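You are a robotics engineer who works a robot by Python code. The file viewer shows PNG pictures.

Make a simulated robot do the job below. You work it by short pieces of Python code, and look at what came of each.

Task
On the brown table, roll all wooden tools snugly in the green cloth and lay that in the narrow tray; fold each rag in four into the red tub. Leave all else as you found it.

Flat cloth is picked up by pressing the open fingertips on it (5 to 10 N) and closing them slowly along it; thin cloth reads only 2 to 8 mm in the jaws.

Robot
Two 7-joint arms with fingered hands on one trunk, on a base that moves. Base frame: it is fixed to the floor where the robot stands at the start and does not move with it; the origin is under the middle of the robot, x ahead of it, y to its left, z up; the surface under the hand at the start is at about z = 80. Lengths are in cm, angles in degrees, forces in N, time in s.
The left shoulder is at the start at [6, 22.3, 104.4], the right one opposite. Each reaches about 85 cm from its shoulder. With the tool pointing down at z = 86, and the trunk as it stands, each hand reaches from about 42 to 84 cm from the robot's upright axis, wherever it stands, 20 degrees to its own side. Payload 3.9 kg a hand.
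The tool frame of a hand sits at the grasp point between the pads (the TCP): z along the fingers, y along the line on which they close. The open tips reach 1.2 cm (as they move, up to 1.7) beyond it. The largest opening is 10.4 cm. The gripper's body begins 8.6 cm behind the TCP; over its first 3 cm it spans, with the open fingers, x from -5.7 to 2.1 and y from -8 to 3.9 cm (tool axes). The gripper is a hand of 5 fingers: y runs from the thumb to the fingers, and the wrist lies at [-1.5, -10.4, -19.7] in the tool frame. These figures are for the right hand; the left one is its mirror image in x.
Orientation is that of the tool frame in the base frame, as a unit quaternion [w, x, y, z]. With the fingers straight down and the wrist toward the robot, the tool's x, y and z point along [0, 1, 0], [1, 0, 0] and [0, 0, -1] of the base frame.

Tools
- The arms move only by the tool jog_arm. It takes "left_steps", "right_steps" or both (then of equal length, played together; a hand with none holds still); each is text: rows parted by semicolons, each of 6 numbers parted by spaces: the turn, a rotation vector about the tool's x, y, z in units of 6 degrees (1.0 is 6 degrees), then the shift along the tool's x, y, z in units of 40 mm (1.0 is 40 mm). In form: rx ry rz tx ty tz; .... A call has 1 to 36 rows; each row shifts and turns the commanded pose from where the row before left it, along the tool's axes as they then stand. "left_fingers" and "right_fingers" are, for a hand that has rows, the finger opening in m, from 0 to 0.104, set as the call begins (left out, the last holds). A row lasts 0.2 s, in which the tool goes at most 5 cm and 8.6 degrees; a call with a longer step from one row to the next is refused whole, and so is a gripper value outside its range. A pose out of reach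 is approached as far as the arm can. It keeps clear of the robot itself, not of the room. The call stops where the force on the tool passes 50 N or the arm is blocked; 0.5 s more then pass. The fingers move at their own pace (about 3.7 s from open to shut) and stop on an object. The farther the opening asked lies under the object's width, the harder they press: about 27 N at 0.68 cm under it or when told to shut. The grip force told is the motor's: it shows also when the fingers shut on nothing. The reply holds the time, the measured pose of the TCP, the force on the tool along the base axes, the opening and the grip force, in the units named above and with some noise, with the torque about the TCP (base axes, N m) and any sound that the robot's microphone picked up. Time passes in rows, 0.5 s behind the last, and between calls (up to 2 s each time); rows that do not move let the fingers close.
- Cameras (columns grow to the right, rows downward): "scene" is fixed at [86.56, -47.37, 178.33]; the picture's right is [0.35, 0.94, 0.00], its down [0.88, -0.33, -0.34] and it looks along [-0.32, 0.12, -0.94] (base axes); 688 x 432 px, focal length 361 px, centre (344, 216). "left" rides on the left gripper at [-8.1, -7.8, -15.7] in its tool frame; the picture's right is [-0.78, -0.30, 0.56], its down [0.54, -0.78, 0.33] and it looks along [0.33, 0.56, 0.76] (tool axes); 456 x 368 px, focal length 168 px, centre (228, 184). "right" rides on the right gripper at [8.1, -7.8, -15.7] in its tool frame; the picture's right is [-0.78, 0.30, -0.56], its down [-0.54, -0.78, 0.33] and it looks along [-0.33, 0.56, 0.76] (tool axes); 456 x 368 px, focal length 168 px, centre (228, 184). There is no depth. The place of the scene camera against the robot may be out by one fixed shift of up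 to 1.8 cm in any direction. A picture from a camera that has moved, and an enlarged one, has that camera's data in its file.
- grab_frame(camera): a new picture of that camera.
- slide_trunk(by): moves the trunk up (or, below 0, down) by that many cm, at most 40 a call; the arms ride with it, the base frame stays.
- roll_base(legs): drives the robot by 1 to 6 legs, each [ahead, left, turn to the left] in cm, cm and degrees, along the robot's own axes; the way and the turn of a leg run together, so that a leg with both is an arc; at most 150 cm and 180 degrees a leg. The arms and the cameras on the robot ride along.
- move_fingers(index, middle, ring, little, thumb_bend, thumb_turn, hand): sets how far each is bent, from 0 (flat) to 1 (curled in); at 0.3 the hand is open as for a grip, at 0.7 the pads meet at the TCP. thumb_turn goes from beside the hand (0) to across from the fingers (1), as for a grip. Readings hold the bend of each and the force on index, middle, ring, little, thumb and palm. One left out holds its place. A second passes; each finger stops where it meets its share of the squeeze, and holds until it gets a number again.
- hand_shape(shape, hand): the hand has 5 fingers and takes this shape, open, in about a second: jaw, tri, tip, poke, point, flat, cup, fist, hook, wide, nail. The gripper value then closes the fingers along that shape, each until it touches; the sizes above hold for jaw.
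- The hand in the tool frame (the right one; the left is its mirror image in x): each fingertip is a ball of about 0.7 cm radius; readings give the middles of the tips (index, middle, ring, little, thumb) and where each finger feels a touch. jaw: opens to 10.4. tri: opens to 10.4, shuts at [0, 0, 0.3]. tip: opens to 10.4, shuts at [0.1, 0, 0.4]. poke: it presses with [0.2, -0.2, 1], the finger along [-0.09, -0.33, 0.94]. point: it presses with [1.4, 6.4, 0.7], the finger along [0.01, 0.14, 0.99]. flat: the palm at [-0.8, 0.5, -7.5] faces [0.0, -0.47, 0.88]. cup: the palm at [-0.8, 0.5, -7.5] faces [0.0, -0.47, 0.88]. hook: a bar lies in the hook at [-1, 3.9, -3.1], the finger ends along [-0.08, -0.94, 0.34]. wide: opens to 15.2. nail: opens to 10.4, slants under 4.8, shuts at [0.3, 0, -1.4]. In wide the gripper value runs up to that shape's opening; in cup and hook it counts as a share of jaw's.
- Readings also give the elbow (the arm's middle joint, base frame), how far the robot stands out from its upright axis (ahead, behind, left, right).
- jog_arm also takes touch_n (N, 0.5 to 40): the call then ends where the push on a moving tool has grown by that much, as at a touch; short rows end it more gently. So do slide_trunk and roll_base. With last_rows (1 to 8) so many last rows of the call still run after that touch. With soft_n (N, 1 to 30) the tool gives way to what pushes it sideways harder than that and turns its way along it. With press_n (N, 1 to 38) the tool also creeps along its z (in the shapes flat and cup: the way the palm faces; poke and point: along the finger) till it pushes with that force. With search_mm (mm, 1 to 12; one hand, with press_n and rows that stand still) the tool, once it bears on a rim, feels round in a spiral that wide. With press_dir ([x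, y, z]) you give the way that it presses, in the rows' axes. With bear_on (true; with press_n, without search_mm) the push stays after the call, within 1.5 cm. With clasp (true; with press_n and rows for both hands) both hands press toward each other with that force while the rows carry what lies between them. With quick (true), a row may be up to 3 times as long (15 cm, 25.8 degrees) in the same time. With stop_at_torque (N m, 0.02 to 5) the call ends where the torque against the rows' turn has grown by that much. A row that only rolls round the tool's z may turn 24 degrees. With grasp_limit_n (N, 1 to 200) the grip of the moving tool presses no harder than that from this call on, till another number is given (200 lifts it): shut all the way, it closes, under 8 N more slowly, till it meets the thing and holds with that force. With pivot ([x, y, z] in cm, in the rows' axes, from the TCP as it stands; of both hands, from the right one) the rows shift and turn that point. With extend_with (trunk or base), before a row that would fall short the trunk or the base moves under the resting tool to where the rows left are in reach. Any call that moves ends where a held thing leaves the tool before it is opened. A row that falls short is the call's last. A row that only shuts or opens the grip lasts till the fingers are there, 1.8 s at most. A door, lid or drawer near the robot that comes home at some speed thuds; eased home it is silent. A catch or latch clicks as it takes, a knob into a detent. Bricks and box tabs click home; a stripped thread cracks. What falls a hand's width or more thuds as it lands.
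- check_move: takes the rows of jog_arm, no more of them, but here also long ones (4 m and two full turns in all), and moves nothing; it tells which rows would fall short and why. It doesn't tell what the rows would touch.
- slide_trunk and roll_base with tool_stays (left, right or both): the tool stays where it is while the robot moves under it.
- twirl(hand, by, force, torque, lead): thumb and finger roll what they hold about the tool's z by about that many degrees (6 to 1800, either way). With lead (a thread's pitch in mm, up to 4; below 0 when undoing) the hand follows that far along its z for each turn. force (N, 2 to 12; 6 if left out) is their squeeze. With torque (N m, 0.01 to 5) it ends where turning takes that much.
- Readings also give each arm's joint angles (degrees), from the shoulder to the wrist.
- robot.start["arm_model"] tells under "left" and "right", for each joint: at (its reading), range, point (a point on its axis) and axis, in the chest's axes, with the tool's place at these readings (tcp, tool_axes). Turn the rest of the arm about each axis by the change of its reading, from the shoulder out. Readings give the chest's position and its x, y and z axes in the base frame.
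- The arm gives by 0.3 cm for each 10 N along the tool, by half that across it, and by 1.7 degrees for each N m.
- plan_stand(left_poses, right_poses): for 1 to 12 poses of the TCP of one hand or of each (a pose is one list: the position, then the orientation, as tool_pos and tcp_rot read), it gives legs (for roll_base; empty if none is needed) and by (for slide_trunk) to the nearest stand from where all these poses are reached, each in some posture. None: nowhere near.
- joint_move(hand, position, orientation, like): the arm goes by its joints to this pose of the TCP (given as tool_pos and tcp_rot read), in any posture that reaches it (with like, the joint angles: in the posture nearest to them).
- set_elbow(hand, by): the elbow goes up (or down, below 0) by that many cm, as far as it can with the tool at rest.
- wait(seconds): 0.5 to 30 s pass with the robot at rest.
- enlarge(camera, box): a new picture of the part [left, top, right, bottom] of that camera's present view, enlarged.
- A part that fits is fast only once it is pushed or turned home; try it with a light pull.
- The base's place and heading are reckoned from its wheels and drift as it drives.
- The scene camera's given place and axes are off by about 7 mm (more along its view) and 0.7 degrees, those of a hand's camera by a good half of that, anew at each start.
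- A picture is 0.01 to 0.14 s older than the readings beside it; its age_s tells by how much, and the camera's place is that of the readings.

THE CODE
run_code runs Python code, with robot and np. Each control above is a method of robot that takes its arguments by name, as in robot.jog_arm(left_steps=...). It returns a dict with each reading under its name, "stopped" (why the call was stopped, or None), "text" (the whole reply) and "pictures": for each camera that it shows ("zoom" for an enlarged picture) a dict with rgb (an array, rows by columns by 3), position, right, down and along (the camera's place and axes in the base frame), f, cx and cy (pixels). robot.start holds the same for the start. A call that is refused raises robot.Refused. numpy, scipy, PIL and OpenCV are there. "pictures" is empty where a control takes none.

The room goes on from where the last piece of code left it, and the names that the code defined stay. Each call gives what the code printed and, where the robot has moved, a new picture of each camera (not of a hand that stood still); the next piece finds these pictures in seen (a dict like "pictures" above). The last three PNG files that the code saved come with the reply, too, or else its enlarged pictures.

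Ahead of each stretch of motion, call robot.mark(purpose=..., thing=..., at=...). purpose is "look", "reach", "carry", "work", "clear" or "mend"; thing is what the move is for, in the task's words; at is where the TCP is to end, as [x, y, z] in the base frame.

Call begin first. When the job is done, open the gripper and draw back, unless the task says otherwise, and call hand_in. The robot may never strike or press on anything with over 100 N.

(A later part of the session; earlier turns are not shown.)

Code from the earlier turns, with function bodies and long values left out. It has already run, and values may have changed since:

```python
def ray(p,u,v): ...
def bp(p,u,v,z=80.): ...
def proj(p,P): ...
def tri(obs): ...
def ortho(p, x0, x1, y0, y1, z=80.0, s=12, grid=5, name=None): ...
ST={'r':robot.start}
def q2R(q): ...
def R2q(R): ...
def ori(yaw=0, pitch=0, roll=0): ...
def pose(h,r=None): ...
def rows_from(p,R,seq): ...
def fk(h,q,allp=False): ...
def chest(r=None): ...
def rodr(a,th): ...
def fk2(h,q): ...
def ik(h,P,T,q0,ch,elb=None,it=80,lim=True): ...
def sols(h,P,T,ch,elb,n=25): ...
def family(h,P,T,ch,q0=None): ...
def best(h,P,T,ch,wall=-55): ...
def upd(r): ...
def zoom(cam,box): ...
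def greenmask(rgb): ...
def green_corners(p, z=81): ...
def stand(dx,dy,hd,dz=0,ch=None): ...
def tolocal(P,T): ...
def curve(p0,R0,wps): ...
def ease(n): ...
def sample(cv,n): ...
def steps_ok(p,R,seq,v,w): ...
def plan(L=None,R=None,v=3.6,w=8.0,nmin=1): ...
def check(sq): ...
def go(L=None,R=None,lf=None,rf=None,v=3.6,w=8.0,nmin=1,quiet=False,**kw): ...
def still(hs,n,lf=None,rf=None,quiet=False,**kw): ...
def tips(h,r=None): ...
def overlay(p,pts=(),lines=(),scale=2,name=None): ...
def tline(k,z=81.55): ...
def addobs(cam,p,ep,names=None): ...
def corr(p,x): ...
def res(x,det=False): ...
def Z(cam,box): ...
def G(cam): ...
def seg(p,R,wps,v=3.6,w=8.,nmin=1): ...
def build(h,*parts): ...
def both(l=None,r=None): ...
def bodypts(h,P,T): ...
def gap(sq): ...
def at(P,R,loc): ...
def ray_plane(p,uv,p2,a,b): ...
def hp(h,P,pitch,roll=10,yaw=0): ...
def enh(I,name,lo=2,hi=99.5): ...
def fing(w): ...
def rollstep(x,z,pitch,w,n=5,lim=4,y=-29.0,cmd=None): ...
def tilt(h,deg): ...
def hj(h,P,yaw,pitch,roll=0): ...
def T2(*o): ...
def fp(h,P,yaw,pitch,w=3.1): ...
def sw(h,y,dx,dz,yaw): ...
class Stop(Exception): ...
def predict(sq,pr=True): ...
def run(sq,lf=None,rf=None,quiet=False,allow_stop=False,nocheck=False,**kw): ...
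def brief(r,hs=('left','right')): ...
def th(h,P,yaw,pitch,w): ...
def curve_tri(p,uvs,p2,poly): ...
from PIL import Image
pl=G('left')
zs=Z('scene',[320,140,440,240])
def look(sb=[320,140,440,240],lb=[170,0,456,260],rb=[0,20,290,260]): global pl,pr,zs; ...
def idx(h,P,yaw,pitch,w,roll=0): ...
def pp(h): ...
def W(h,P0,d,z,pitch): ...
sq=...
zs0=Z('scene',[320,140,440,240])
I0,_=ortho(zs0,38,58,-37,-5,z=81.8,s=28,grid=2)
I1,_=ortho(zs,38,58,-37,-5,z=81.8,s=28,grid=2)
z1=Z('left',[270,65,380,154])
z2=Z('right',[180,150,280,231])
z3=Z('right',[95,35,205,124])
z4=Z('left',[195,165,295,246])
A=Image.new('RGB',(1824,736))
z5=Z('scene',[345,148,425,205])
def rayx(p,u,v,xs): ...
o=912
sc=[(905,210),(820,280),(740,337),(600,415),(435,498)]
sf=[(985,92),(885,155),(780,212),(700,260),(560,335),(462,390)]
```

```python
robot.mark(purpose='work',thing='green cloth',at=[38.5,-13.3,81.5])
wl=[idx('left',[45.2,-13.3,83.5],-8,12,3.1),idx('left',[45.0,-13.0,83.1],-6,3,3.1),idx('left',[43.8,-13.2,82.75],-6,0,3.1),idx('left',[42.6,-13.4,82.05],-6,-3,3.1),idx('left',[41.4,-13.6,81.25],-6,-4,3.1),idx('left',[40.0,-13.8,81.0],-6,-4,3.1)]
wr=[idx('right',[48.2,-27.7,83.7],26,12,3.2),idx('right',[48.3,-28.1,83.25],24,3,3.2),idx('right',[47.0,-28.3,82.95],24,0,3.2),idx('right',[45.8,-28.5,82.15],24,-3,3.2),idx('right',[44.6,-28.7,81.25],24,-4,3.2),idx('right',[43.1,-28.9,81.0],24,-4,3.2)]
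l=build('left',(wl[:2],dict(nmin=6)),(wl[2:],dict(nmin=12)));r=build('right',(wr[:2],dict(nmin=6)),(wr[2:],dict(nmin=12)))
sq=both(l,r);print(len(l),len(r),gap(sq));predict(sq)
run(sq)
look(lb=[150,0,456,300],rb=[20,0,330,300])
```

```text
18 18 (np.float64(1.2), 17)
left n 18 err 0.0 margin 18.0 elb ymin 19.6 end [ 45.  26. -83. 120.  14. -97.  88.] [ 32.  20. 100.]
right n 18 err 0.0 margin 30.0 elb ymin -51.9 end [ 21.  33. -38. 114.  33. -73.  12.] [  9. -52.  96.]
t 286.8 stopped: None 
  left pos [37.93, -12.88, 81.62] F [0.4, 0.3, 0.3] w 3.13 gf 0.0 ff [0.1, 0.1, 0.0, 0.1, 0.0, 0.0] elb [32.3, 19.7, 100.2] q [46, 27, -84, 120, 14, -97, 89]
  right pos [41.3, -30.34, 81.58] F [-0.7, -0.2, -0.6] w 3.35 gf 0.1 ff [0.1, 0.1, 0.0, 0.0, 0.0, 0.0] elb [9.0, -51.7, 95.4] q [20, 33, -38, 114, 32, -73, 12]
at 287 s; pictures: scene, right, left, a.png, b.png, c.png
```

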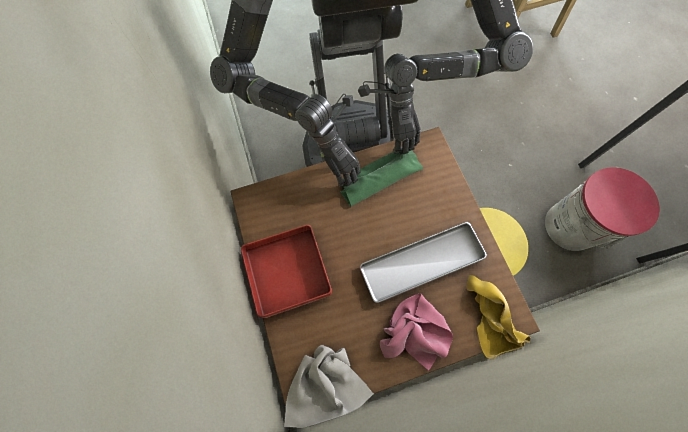

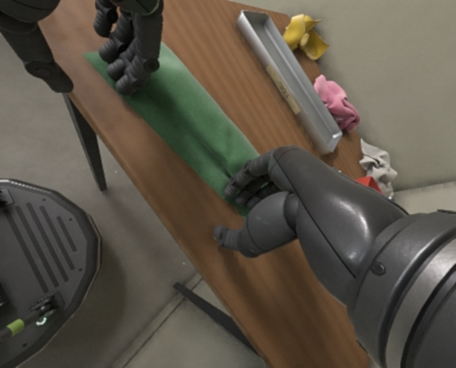

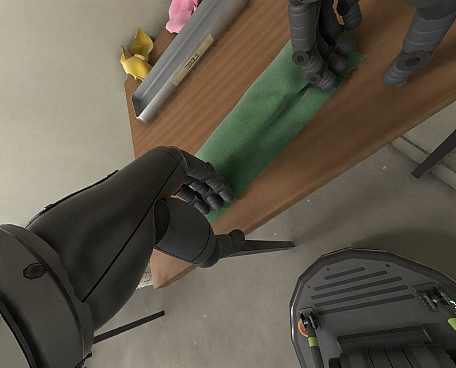

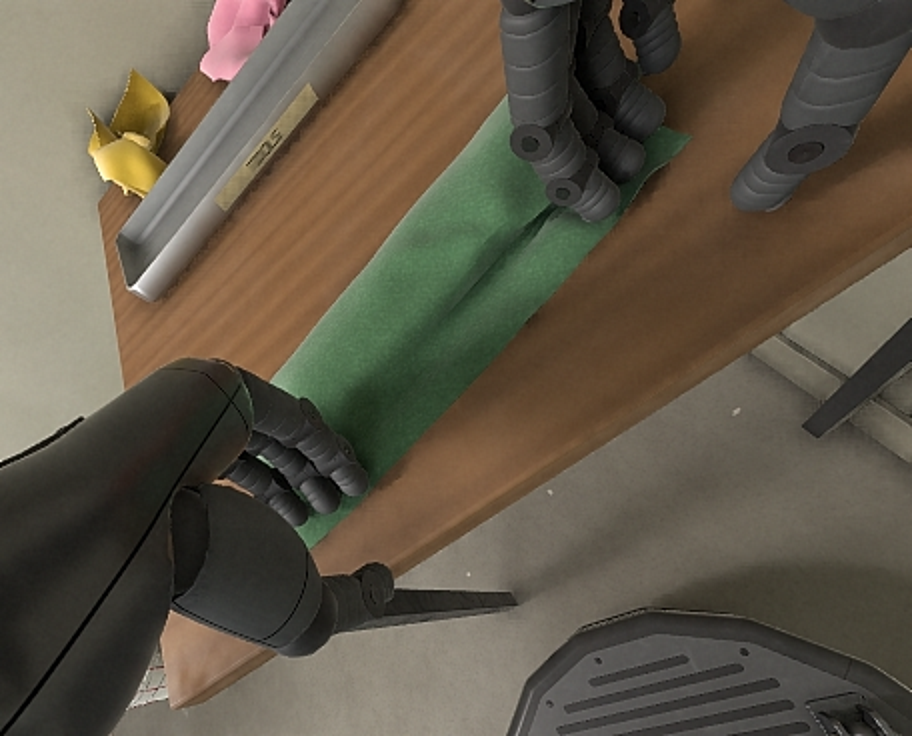

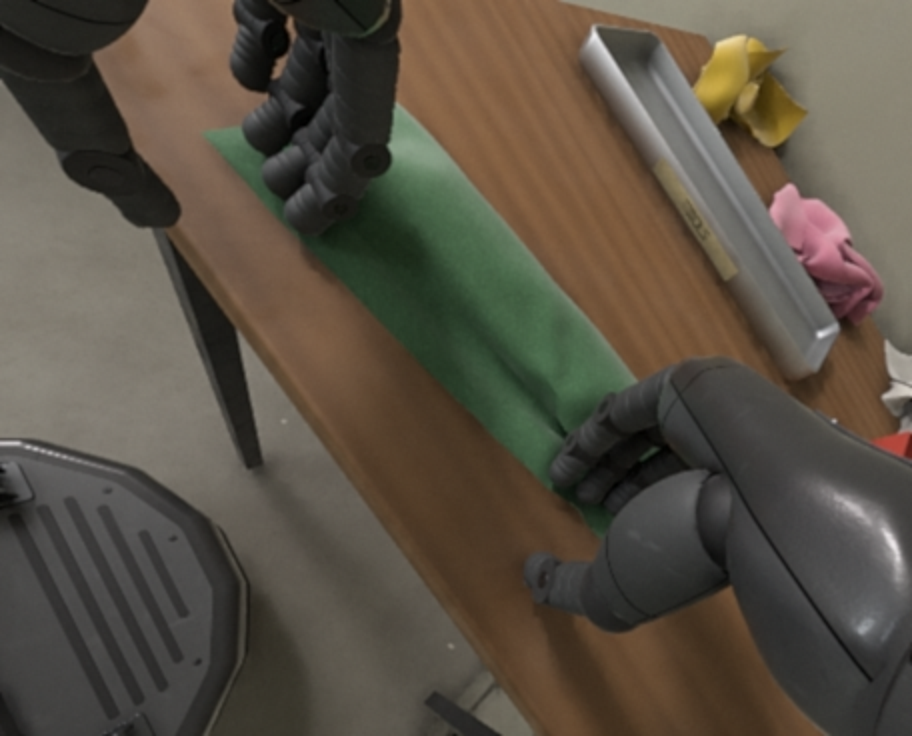

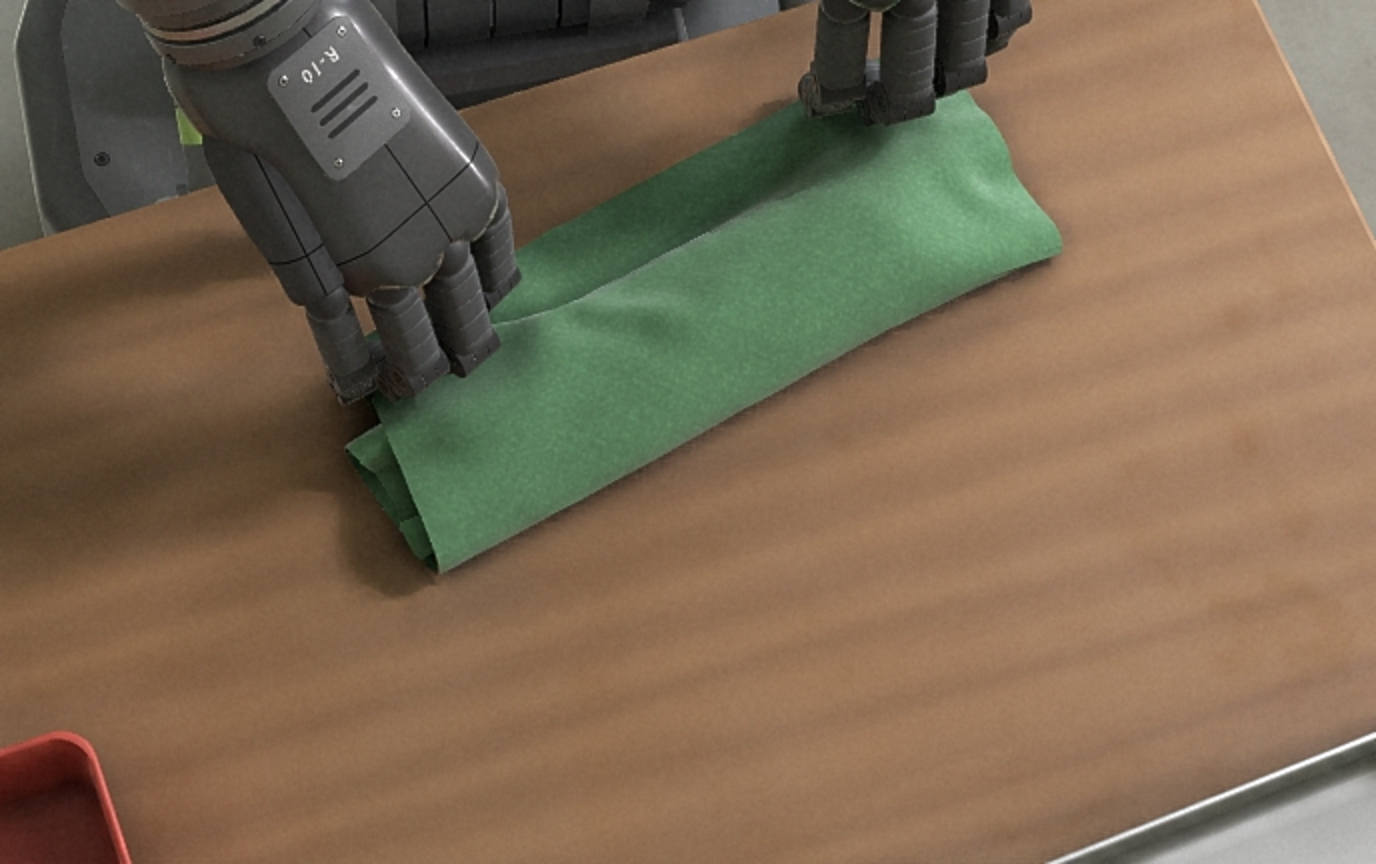

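```python
I,_=ortho(zs,36,56,-37,-5,z=81.6,s=36,grid=2,name='a.png')
print('front',[bp(zs,u/2,v/2,81.3).round(1) for u,v in [(1060,252),(900,322),(740,412),(590,493),(440,574)]])
print('rear shoulder',[bp(zs,u/2,v/2,82.2).round(1) for u,v in [(800,192),(700,238),(580,298),(500,324)]])
print('tail edge',[bp(zs,u/2,v/2,80.3).round(1) for u,v in [(800,103),(660,175),(520,247)]],[bp(pl,u/2,v/2,80.3).round(1) for u,v in [(310,548),(440,420),(540,310),(690,138)]])
print('rear foot',[bp(pl,u/2,v/2,80.6).round(1) for u,v in [(370,410),(440,322),(540,228)]])
ch=chest()
for yaw in (11,5):
  for pt in (0,-8):
    b=best('left',np.array([46.2,-21,81.3]),ori(yaw,pt,0),ch);print('pick',yaw,pt,b and (b[0],b[1].round(0),b[2].round(0),round(b[3])))
for dz in (0,-6,-12):
  c2=(ch[0]+[0,0,dz],ch[1])
  for pt in (15,0,-25):
    b=best('left',np.array([74,-19.2,82]),ori(-2,pt,0),c2);print('tray',dz,pt,b and (b[0],b[1].round(0),b[2].round(0),round(b[3])))
```

```text
front [array([48.6, -8.3, 81.3]), array([ 49.1, -14.5,  81.3]), array([ 50.3, -20.9,  81.3]), array([ 51.3, -26.7,  81.3]), array([ 52.3, -32.5,  81.3])]
rear shoulder [array([ 43.8, -16.1,  82.2]), array([ 44.2, -20. ,  82.2]), array([ 44.9, -24.6,  82.2]), array([ 44.9, -27.5,  82.2])]
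tail edge [array([ 39.7, -14.1,  80.3]), array([ 40.6, -19.8,  80.3]), array([ 41.5, -25.4,  80.3])] [array([39.2, -9.5, 80.3]), array([ 40.4, -18.5,  80.3]), array([ 41.6, -24.7,  80.3]), array([ 43.4, -33. ,  80.3])]
rear foot [array([ 43.2, -16. ,  80.6]), array([ 44.5, -21.3,  80.6]), array([ 44.8, -27.2,  80.6])]
pick 11 0 (90, array([  72.,    6., -107.,   92.,   36.,  -90.,  118.]), array([ 40.,   7., 110.]), 25)
pick 11 -8 (90, array([  73.,    8., -104.,   90.,   44.,  -85.,  113.]), array([ 40.,   8., 111.]), 30)
pick 5 0 (90, array([  72.,    8., -107.,   94.,   34.,  -86.,  114.]), array([ 40.,   8., 110.]), 29)
pick 5 -8 (90, array([  73.,    9., -104.,   92.,   43.,  -82.,  108.]), array([ 40.,   9., 111.]), 32)
tray 0 15 (75, array([ 66.,  -2., -83.,  32.,  17., -44.,  74.]), array([ 38.,   2., 108.]), 21)
tray 0 0 None
tray 0 -25 None
tray -6 15 (90, array([ 75.,   3., -96.,  46.,  30., -51.,  78.]), array([ 40.,   5., 107.]), 26)
tray -6 0 (90, array([ 79.,  -9., -96.,  17.,  63., -49.,  47.]), array([ 39.,  -2., 108.]), 14)
tray -6 -25 None
tray -12 15 (90, array([ 81.,   6., -94.,  53.,  34., -57.,  75.]), array([ 41.,   7., 104.]), 29)
tray -12 0 (90, array([ 84.,  -3., -92.,  30.,  60., -57.,  51.]), array([ 40.,   2., 105.]), 20)
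tray -12 -25 None
at 287 s; pictures: a.png
```

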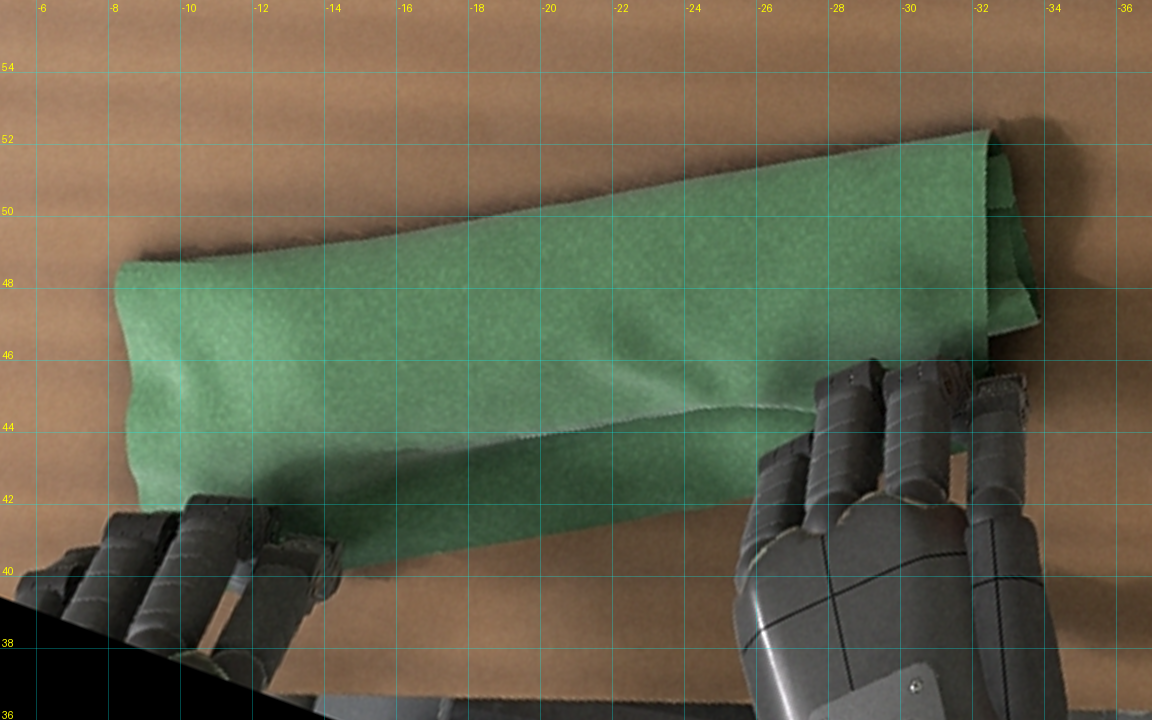

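```python
pL=pose('left')[0];pR=pose('right')[0]
robot.mark(purpose='reach',thing='green cloth with the wooden tools',at=[47.3,-21.6,81.35])
Rg=ori(9,-2,0)
l=build('left',([(pL+[-.2,0,3.6],None),(np.array([43.5,-16.5,86.6]),ori(3,-3,0)),(np.array([47.3,-21.6,85.4]),Rg)],dict(nmin=13)),([(np.array([47.3,-21.6,81.35]),Rg)],dict(v=1.1)))
r=build('right',([(pR+[0,-.6,3.4],None),(np.array([44,-39,86.5]),ori(22,12,0)),(np.array([47,-43,86.]),ori(20,28,0))],dict(nmin=11)))
sq=both(l,r);print(len(l),len(r),gap(sq));predict(sq)
run(sq,lf=7.7)
print(tips('left').round(2))
still(['left'],12,lf=0,grasp_limit_n=7)
print(tips('left').round(2))
look(lb=[130,60,400,330],rb=[0,0,330,300])
```

```text
19 11 (np.float64(1.3), 0)
left n 19 err 0.0 margin 10.0 elb ymin 8.4 end [ 51.   7. -79.  90.  15. -97.  93.] [ 34.   9. 101.]
right n 19 err 0.0 margin 25.0 elb ymin -57.7 end [  6.  49. -21. 107.  55. -26.  -9.] [  1. -58. 100.]
Traceback (most recent call last):
  File "code109", line 7, in <module>
    run(sq,lf=7.7)
    ~~~^^^^^^^^^^^
  File "code60", line 18, in run
    if w<WALL[0] and w<ST['r']['right_elbow'][1]-.3: raise Stop('elbow would reach %.1f'%w)
                                                     ^^^^^^^^^^^^^^^^^^^^^^^^^^^^^^^^^^^^^^
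Stop: elbow would reach -57.7
at 287 s; pictures: none, as the robot has not moved
```

```python
for P,yw,pt in (([47,-42,86],0,25),([47,-43,86],-5,30),([46,-42,85],5,35),([45,-43,86],-10,20),([44,-42,86],0,30)):
    r=build('right',([(pR+[0,-.6,3.4],ori(20,0,0)),(np.array(P,float),ori(yw,pt,0))],dict(nmin=11)))
    sq=both(l,r);print(P,yw,pt,len(r),gap(sq),gap({h:s[-1:] for h,s in sq.items()}),round(predict(sq,pr=False),1))
```

```text
[47, -42, 86] 0 25 11 (np.float64(1.3), 0) (np.float64(4.3), 0) -53.0
[47, -43, 86] -5 30 11 (np.float64(1.3), 0) (np.float64(4.5), 0) -52.7
[46, -42, 85] 5 35 11 (np.float64(1.3), 0) (np.float64(8.4), 0) -53.3
[45, -43, 86] -10 20 11 (np.float64(1.3), 0) (np.float64(3.4), 0) -52.4
[44, -42, 86] 0 30 11 (np.float64(1.3), 0) (np.float64(7.6), 0) -53.1
at 287 s; pictures: none, as the robot has not moved
```

```python
r=build('right',([(pR+[0,-.6,3.4],ori(20,0,0)),(np.array([46,-41.,86.]),ori(2,30,0))],dict(nmin=11)))
sq=both(l,r);print(gap(sq))
run(sq,lf=7.7)
print(tips('left').round(2))
still(['left'],12,lf=0,grasp_limit_n=7)
print(tips('left').round(2))
look(lb=[130,60,400,330],rb=[0,0,330,300])
```

```text
(np.float64(1.3), 0)
t 291.7 stopped: None 
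  left pos [47.22, -21.65, 81.36] F [-0.4, -0.1, 2.3] w 7.7 gf 0.1 ff [0.0, 1.7, 0.0, 0.0, 0.0, 0.0] elb [34.4, 8.6, 100.6] q [51, 8, -79, 90, 15, -97, 92]
  right pos [46.05, -41.01, 86.03] F [-0.6, 0.1, -0.4] w 3.35 gf 0.1 ff [0.1, 0.0, 0.1, 0.0, 0.1, 0.1] elb [-1.6, -51.7, 94.4] q [-2, 36, -17, 117, 6, -37, 28]
[[ 51.74 -21.58  80.72]
 [ 51.65 -19.91  80.8 ]
 [ 51.39 -18.21  81.14]
 [ 51.29 -16.68  82.69]
 [ 42.53 -22.35  81.24]]
t 297.1 stopped: None 
  left pos [47.19, -21.67, 81.48] F [0.4, 0.2, 4.2] w 3.0 gf 5.1 ff [0.8, 2.2, 0.2, 0.0, 2.5, 0.0] elb [34.4, 8.6, 100.7] q [51, 8, -78, 90, 16, -97, 92]
[[ 48.72 -22.07  80.88]
 [ 48.27 -20.36  80.93]
 [ 47.89 -18.83  81.27]
 [ 47.42 -17.22  82.67]
 [ 43.05 -22.38  81.38]]
at 297 s; pictures: scene, right, left, a.png, b.png, c.png
```

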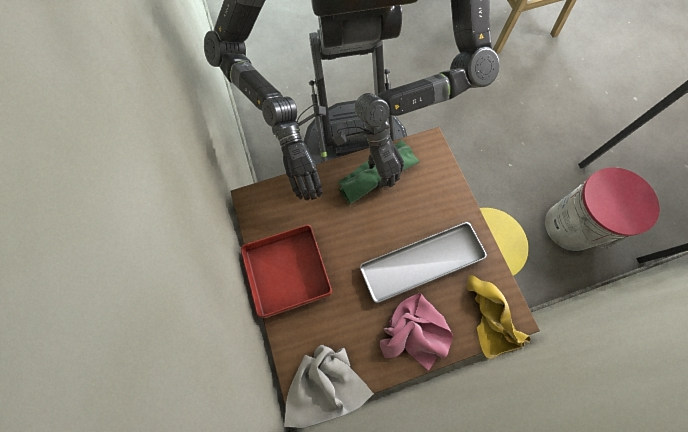

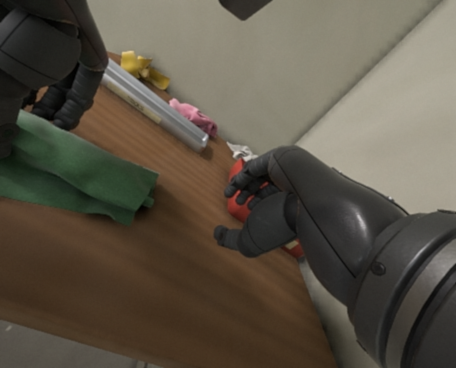

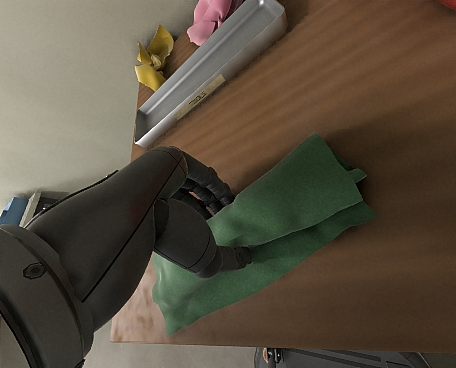

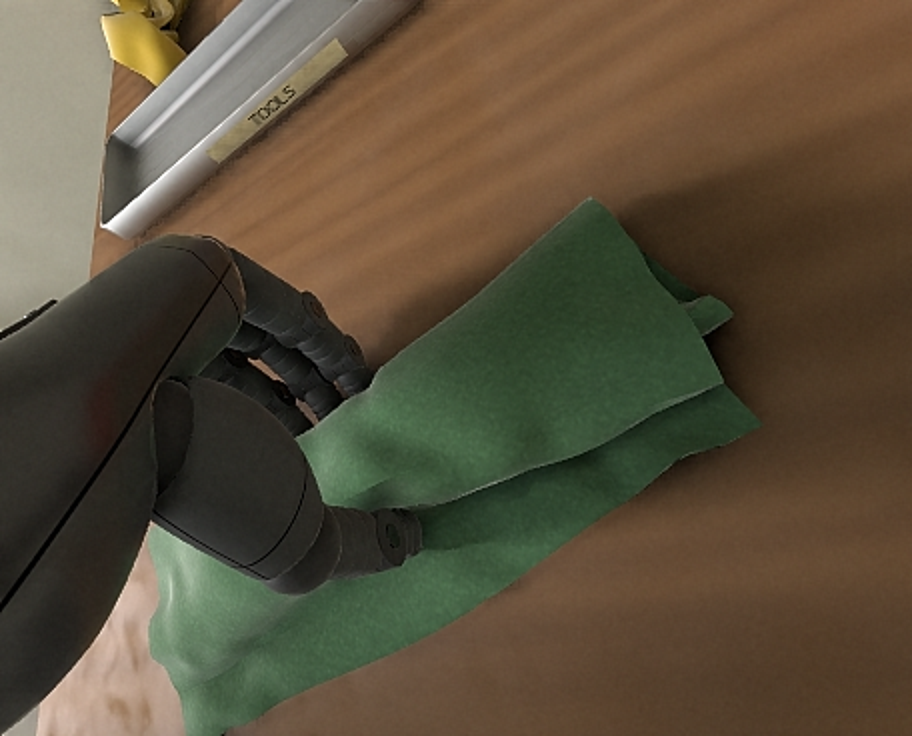

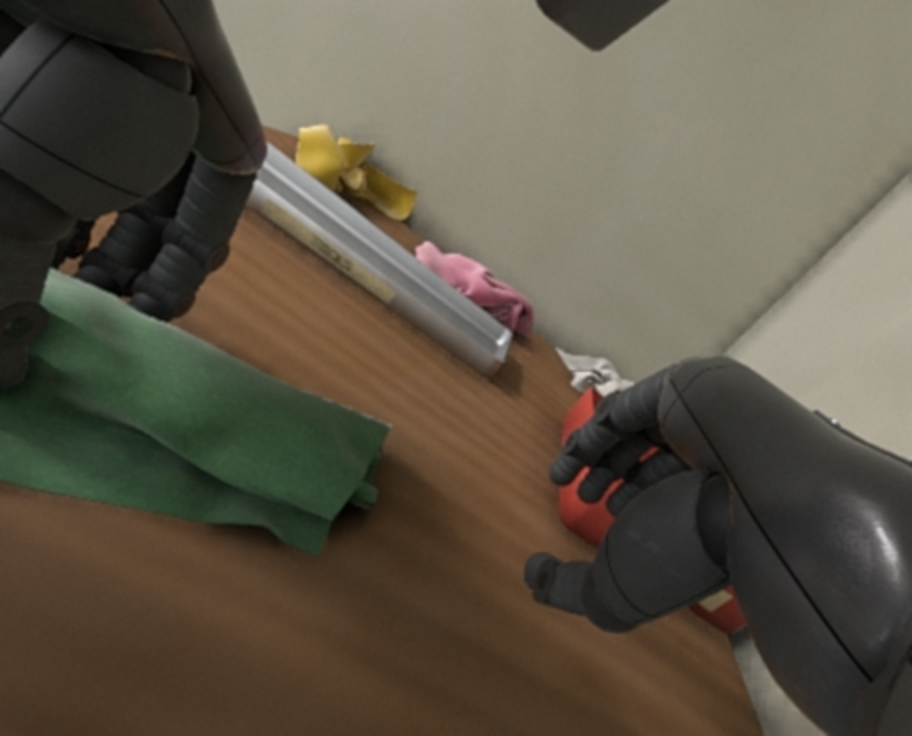

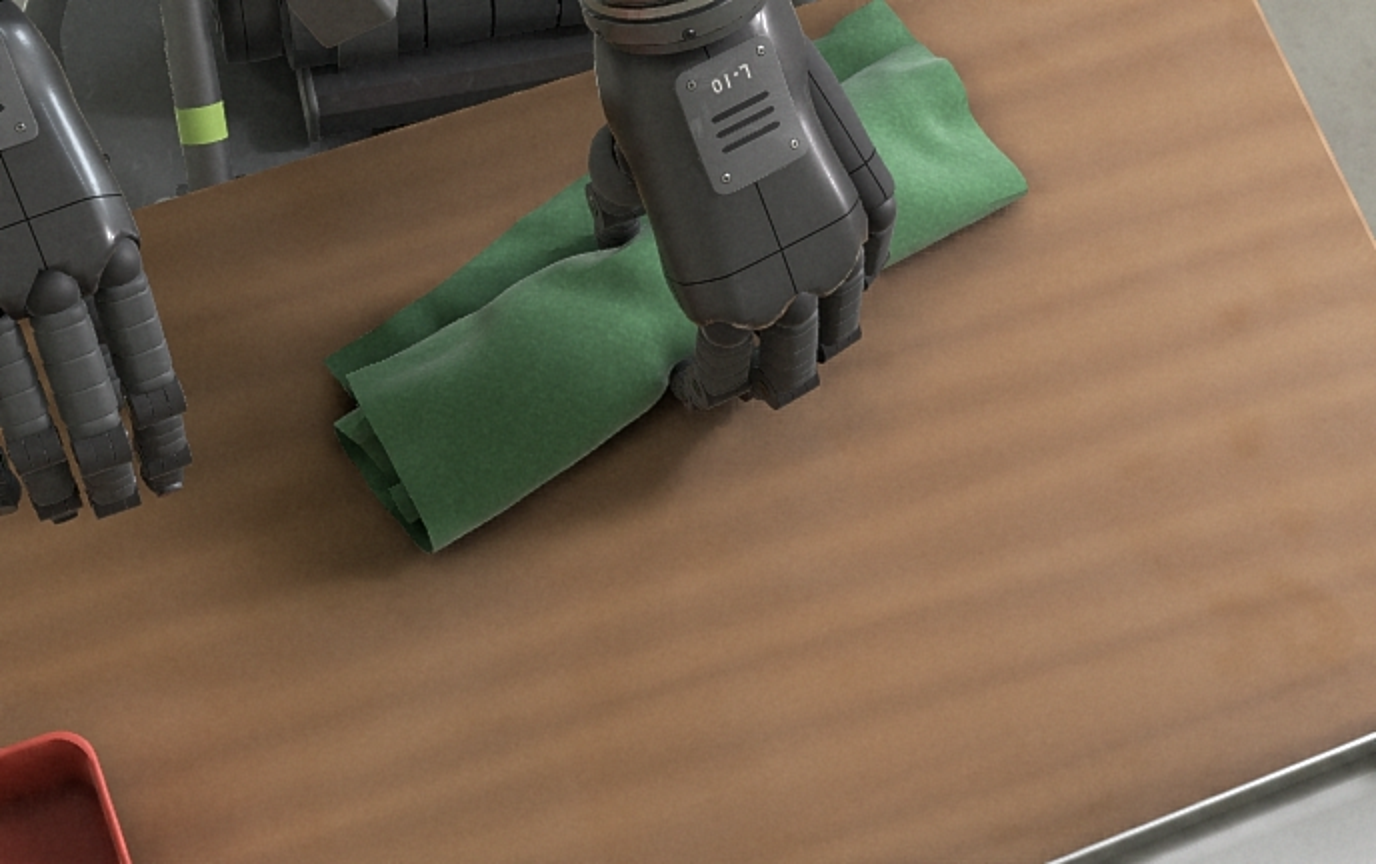

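```python
pL=pose('left')[0]
robot.mark(purpose='carry',thing='green cloth with the wooden tools',at=[52,-21,88])
l=build('left',([(pL+[0,0,1.5],None),(pL+[1.2,.2,4.5],ori(6,3,0)),(np.array([52,-21,88.]),ori(0,12,0))],dict(v=1.0)))
sq=both(l);print(gap(sq));predict(sq)
run(sq)
print(tips('left').round(2))
look(lb=[130,60,400,330],rb=[0,0,300,242])
```

```text
(np.float64(6.4), 0)
left n 13 err 0.0 margin 15.0 elb ymin 8.5 end [ 58.  12. -82.  97.   9. -94.  88.] [ 37.  11. 104.]
t 299.1 stopped: stopped in row 8 (left hand): the held thing left the tool; the commanded pose is now the measured one {'stopped in row 8 (left hand)': 'the held thing left the tool; the commanded pose is now the measured one'}
  left pos [49.18, -21.3, 86.61] F [0.4, 0.0, 0.4] w 0.0 gf 0.0 ff [0.1, 0.0, 0.0, 0.0, 0.0, 0.0] elb [36.2, 9.5, 102.9] q [56, 10, -80, 97, 13, -100, 90]
Traceback (most recent call last):
  File "code112", line 5, in <module>
    run(sq)
    ~~~^^^^
  File "code60", line 33, in run
    if r['stopped'] and not (allow_stop or 'touch_n' in kw and 'as much as was asked' in r['stopped']): raise Stop(r['stopped'])
                                                                                                        ^^^^^^^^^^^^^^^^^^^^^^^^
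Stop: stopped in row 8 (left hand): the held thing left the tool; the commanded pose is now the measured one
at 299 s; pictures: scene, left
```

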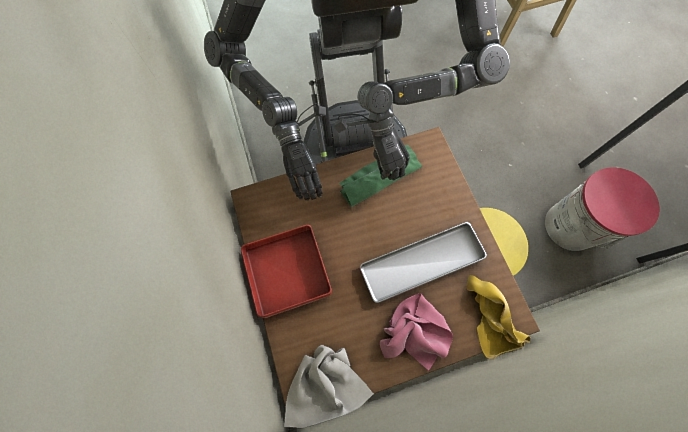

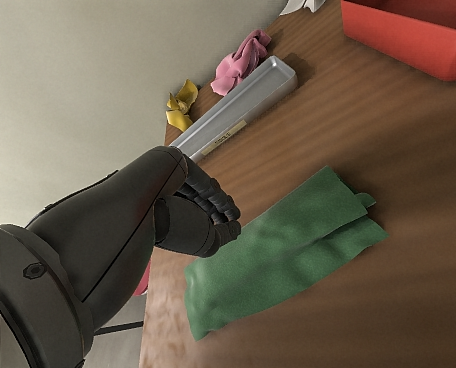

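```python
look(lb=[160,140,420,350],rb=[0,0,300,242])
I,_=ortho(zs,36,56,-37,-5,z=81.6,s=36,grid=2,name='d.png')
print(ST['r']['text'])
```

```text
t: 299.1
left_tool_pos: [49.18, -21.3, 86.61]
left_tcp_rot: [0.033, 0.678, 0.733, 0.038]
left_force: [0.4, 0.0, 0.4]
left_wrist_torque: [0.0, 0.07, -0.01]
left_gripper_width: 0.0
left_gripper_force: 0.0
left_shape: jaw
left_bend: [0.71, 0.72, 0.71, 0.71, 0.67, 1.0]
left_finger forces: [0.1, 0.0, 0.0, 0.0, 0.0, 0.0]
left_fingertips: [[-0.62, 0.14, 0.25], [1.08, -0.03, 0.36], [2.73, 0.59, 0.03], [4.26, 0.34, -1.19], [0.03, -1.31, 0.28]]
left_joint angles: [55.7, 9.8, -79.9, 97.1, 12.7, -99.5, 90.3]
left_elbow: [36.2, 9.5, 102.9]
right_tool_pos: [46.08, -41.01, 86.04]
right_tcp_rot: [0.182, 0.671, 0.695, 0.185]
right_force: [-0.8, 0.0, -0.4]
right_wrist_torque: [-0.01, -0.12, -0.03]
right_gripper_width: 3.35
right_gripper_force: 0.1
right_shape: jaw
right_bend: [0.57, 0.58, 0.58, 0.58, 0.57, 1.0]
right_finger forces: [0.0, 0.1, 0.1, 0.1, 0.0, 0.1]
right_fingertips: [[0.69, 2.4, 0.46], [-1.1, 2.42, 0.38], [-2.73, 2.42, 0.0], [-4.31, 2.51, -1.14], [0.06, -2.37, 0.31]]
right_joint angles: [-2.4, 35.6, -16.8, 117.5, 6.4, -37.3, 28.5]
right_elbow: [-1.6, -51.7, 94.3]
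left joints allow a turn about the tool's z of: [240.0, -90.0]
trunk travel left (down, up): [-32.8, 6.3]
robot x, y, heading: [3.69, -11.14, -9.8]
stands out: [51.0, 35.0, 32.0, 49.0]
chest position: [1.28, -10.87, 121.37]
chest axes: [[0.9847, -0.1735, -0.0164], [0.1736, 0.9848, 0.0012], [0.016, -0.004, 0.9999]]
stops so far: 1
stopped in row 8 (left hand): the held thing left the tool; the commanded pose is now the measured one
at 299 s; pictures: b.png, c.png, d.png
```

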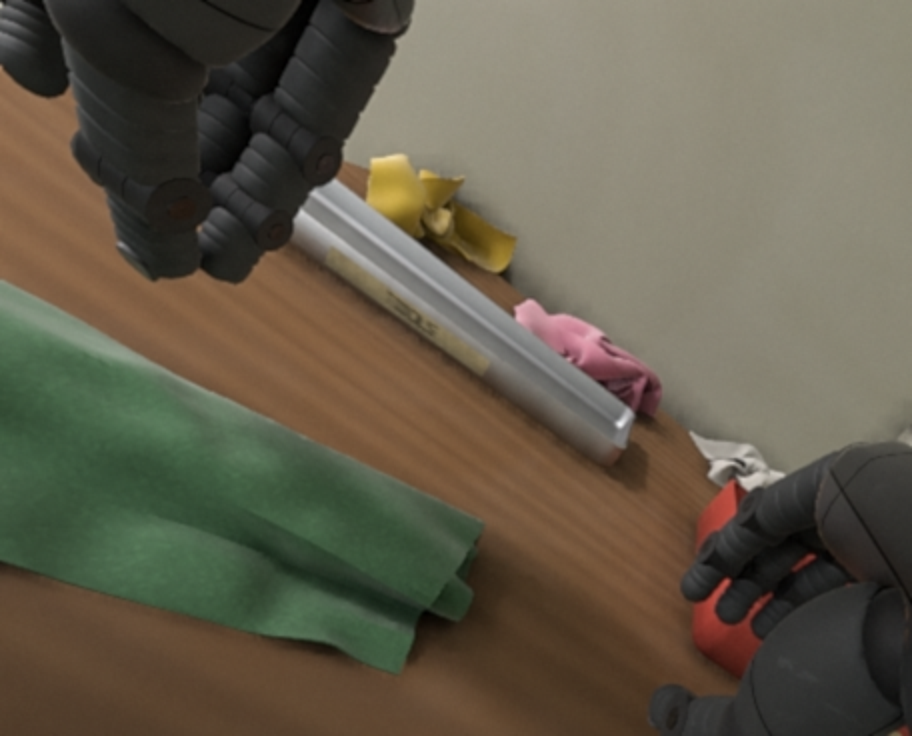

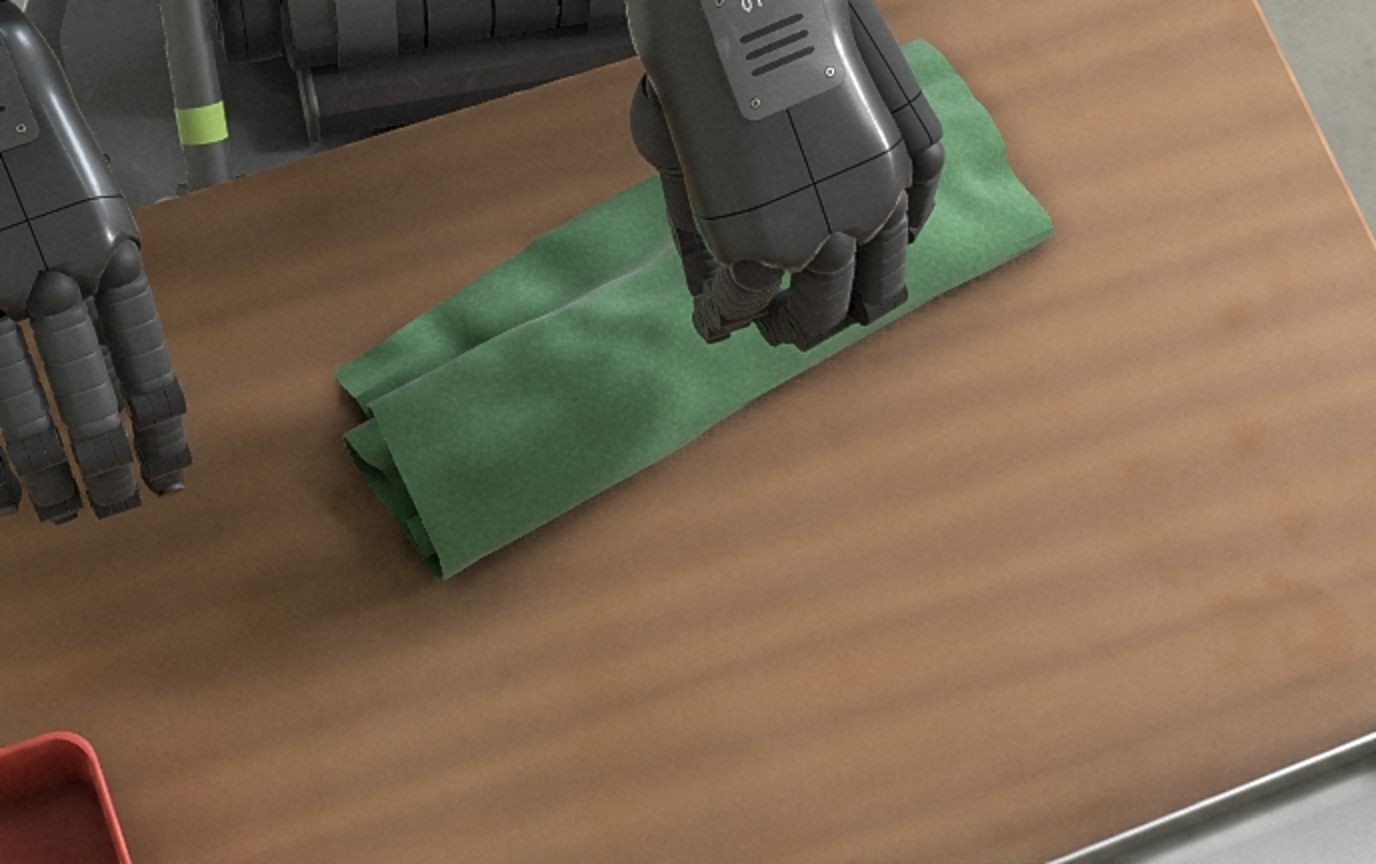

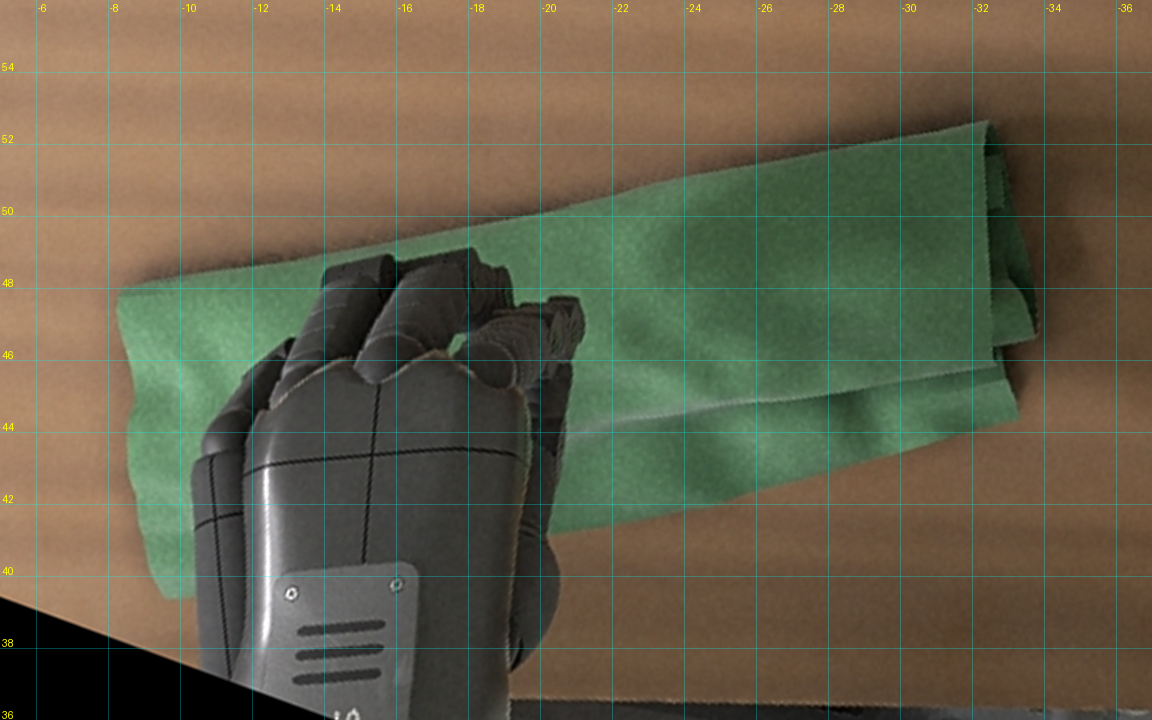

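```python
robot.mark(purpose='mend',thing='green cloth with the wooden tools',at=[47.2,-21.6,81.2])
Rg=ori(10.5,.5,0)
l=build('left',([(np.array([47.8,-21.5,86.3]),Rg)],dict(nmin=11)),([(np.array([47.25,-21.6,84.6]),Rg),(np.array([47.25,-21.6,81.45]),Rg)],dict(v=1.0)))
run(both(l),lf=7.0,quiet=True)
still(['left'],3,press_n=5)
print(tips('left').round(2))
still(['left'],12,lf=1.0,grasp_limit_n=14,press_n=5)
print(tips('left').round(2))
look(lb=[130,60,400,330],rb=[0,0,300,242])
```

```text
t 304.2 stopped: None 
  left pos [47.29, -21.61, 81.16] F [0.3, 0.6, 5.4] w 7.02 gf 0.2 ff [0.0, 0.1, 0.0, 0.0, 0.4, 0.0] elb [34.2, 8.2, 100.4] q [50, 7, -80, 90, 13, -98, 95]
[[ 51.55 -21.38  80.77]
 [ 51.27 -19.69  80.8 ]
 [ 50.89 -18.07  81.24]
 [ 50.83 -16.57  82.55]
 [ 43.08 -22.43  80.76]]
t 307.7 stopped: None 
  left pos [47.29, -21.6, 81.25] F [1.0, 0.9, 5.5] w 3.48 gf 13.6 ff [5.5, 0.3, 0.8, 0.1, 2.3, 0.1] elb [34.2, 8.3, 100.3] q [50, 7, -80, 91, 12, -98, 95]
[[ 49.68 -21.73  80.79]
 [ 49.29 -20.01  80.75]
 [ 48.61 -18.48  81.13]
 [ 48.07 -17.16  82.39]
 [ 43.87 -22.31  80.93]]
at 308 s; pictures: scene, left, a.png, b.png, c.png
```

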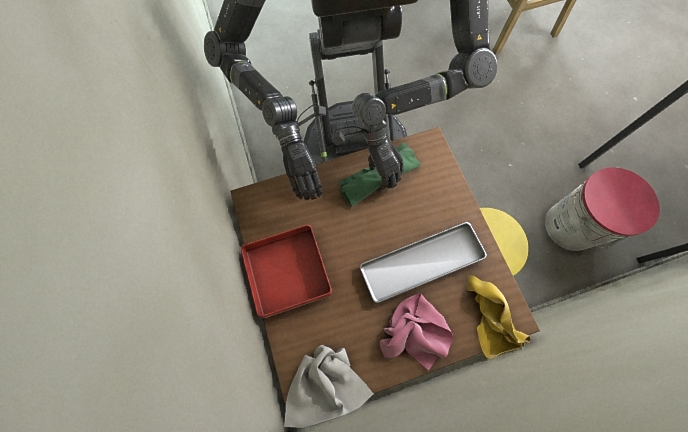

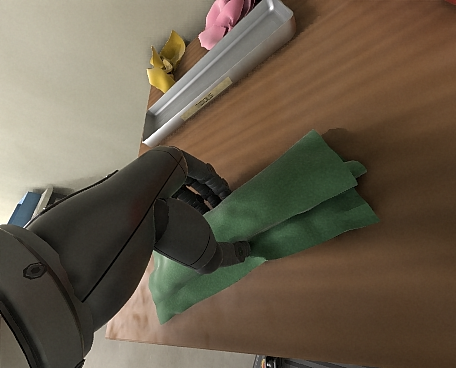

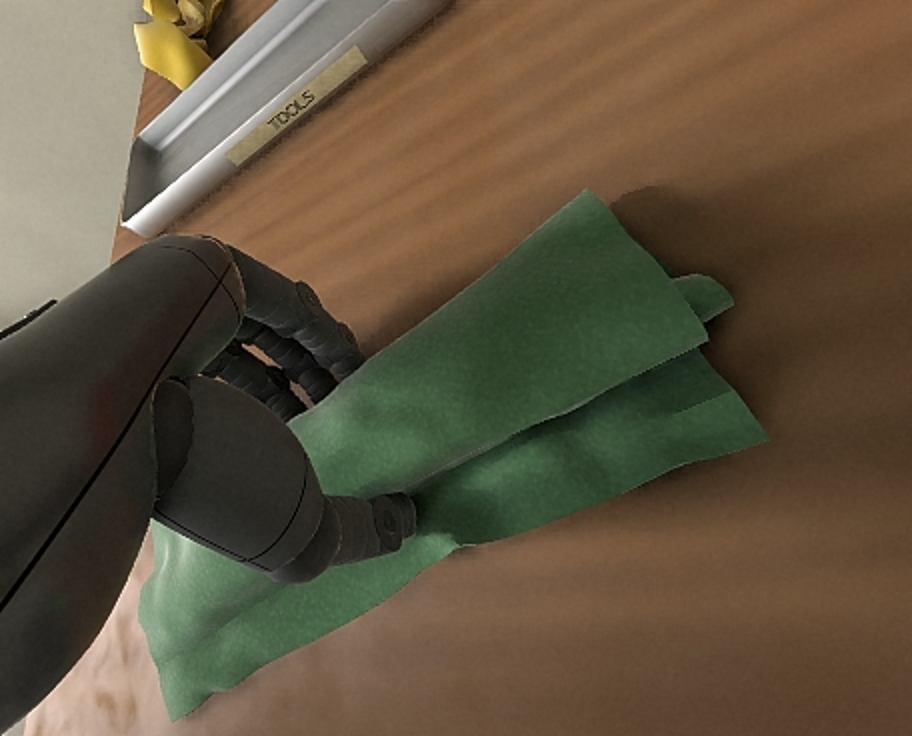

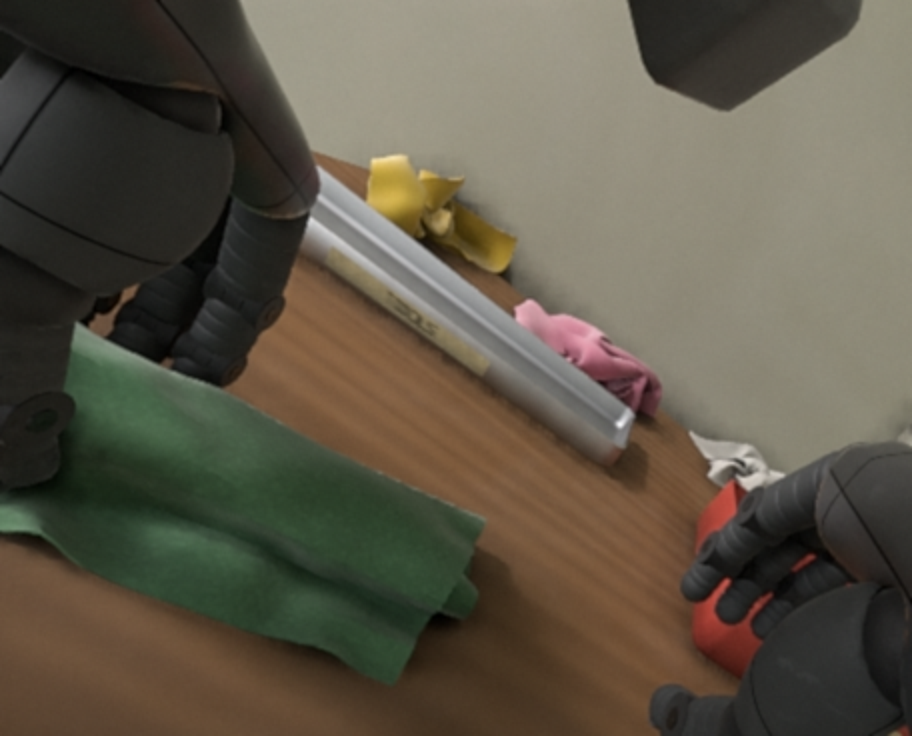

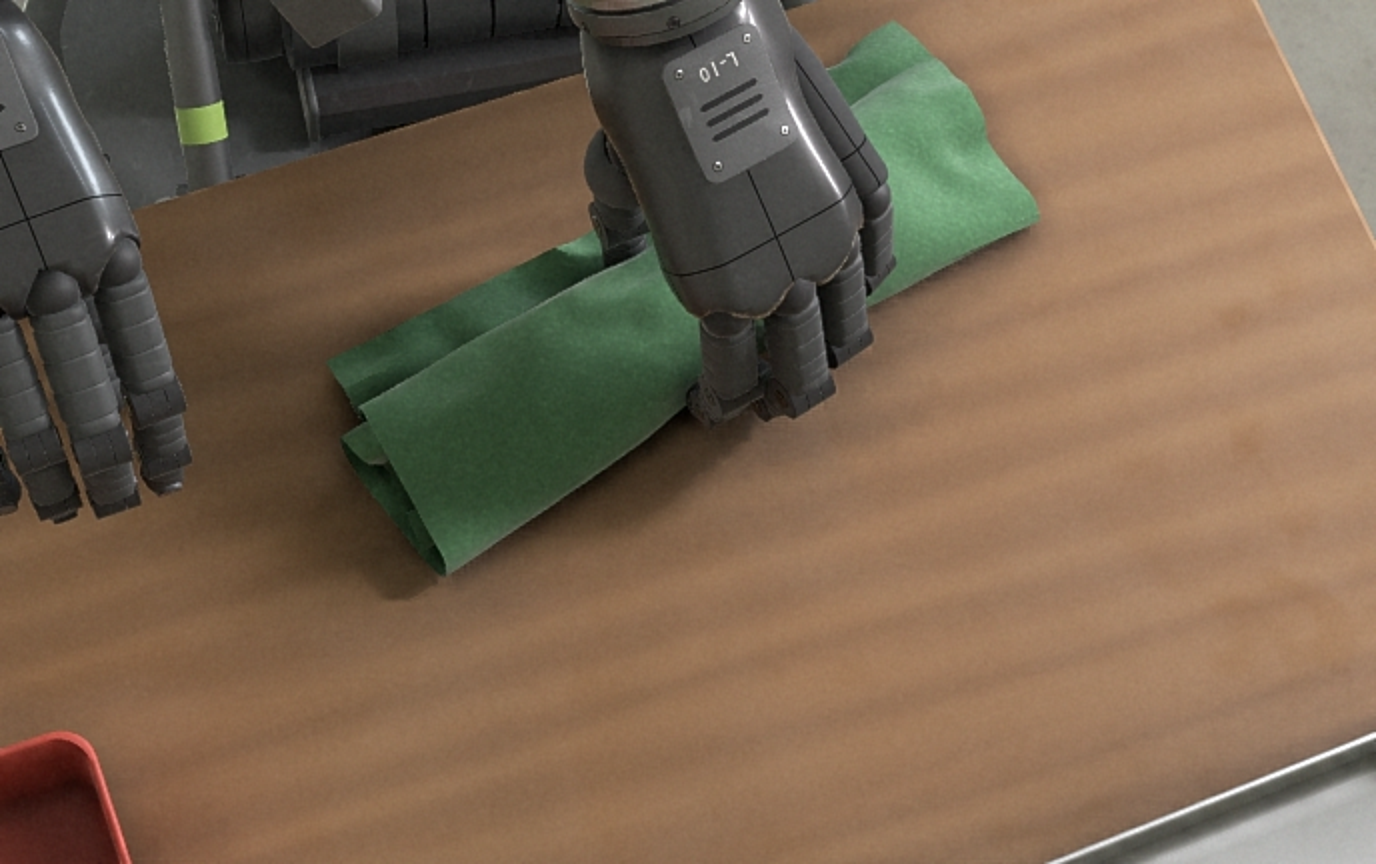

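```python
still(['left'],8,grasp_limit_n=26,press_n=2.5)
print(tips('left').round(2), ST['r'].get('left_touch'))
print([l for l in ST['r']['text'].split('\n') if 'touch' in l or 'bend' in l])
look(lb=[130,60,400,330],rb=[0,0,300,242])
```

```text
t 311.1 stopped: None 
  left pos [47.28, -21.56, 81.39] F [0.9, 0.3, 2.5] w 2.65 gf 25.8 ff [11.5, 0.5, 3.2, 0.0, 12.3, 0.1] elb [34.2, 8.2, 100.41] q [51, 7, -80, 91, 13, -99, 95]
[[ 49.59 -21.65  80.9 ]
 [ 49.23 -19.96  80.84]
 [ 48.47 -18.47  81.44]
 [ 47.68 -17.11  82.64]
 [ 44.03 -22.42  81.03]] [[-0.6, 1.84, 0.48], [1.08, 1.62, 0.58], [2.73, 1.35, 0.45], None, [-0.1, -2.78, 0.26]]
['left_bend: [0.58, 0.57, 0.63, 0.68, 0.55, 1.0]', 'left_touch: [[-0.6, 1.84, 0.48], [1.08, 1.62, 0.58], [2.73, 1.35, 0.45], -, [-0.1, -2.78, 0.26]]', 'right_bend: [0.57, 0.58, 0.58, 0.58, 0.57, 1.0]']
at 311 s; pictures: scene, left, a.png, b.png, c.png
```

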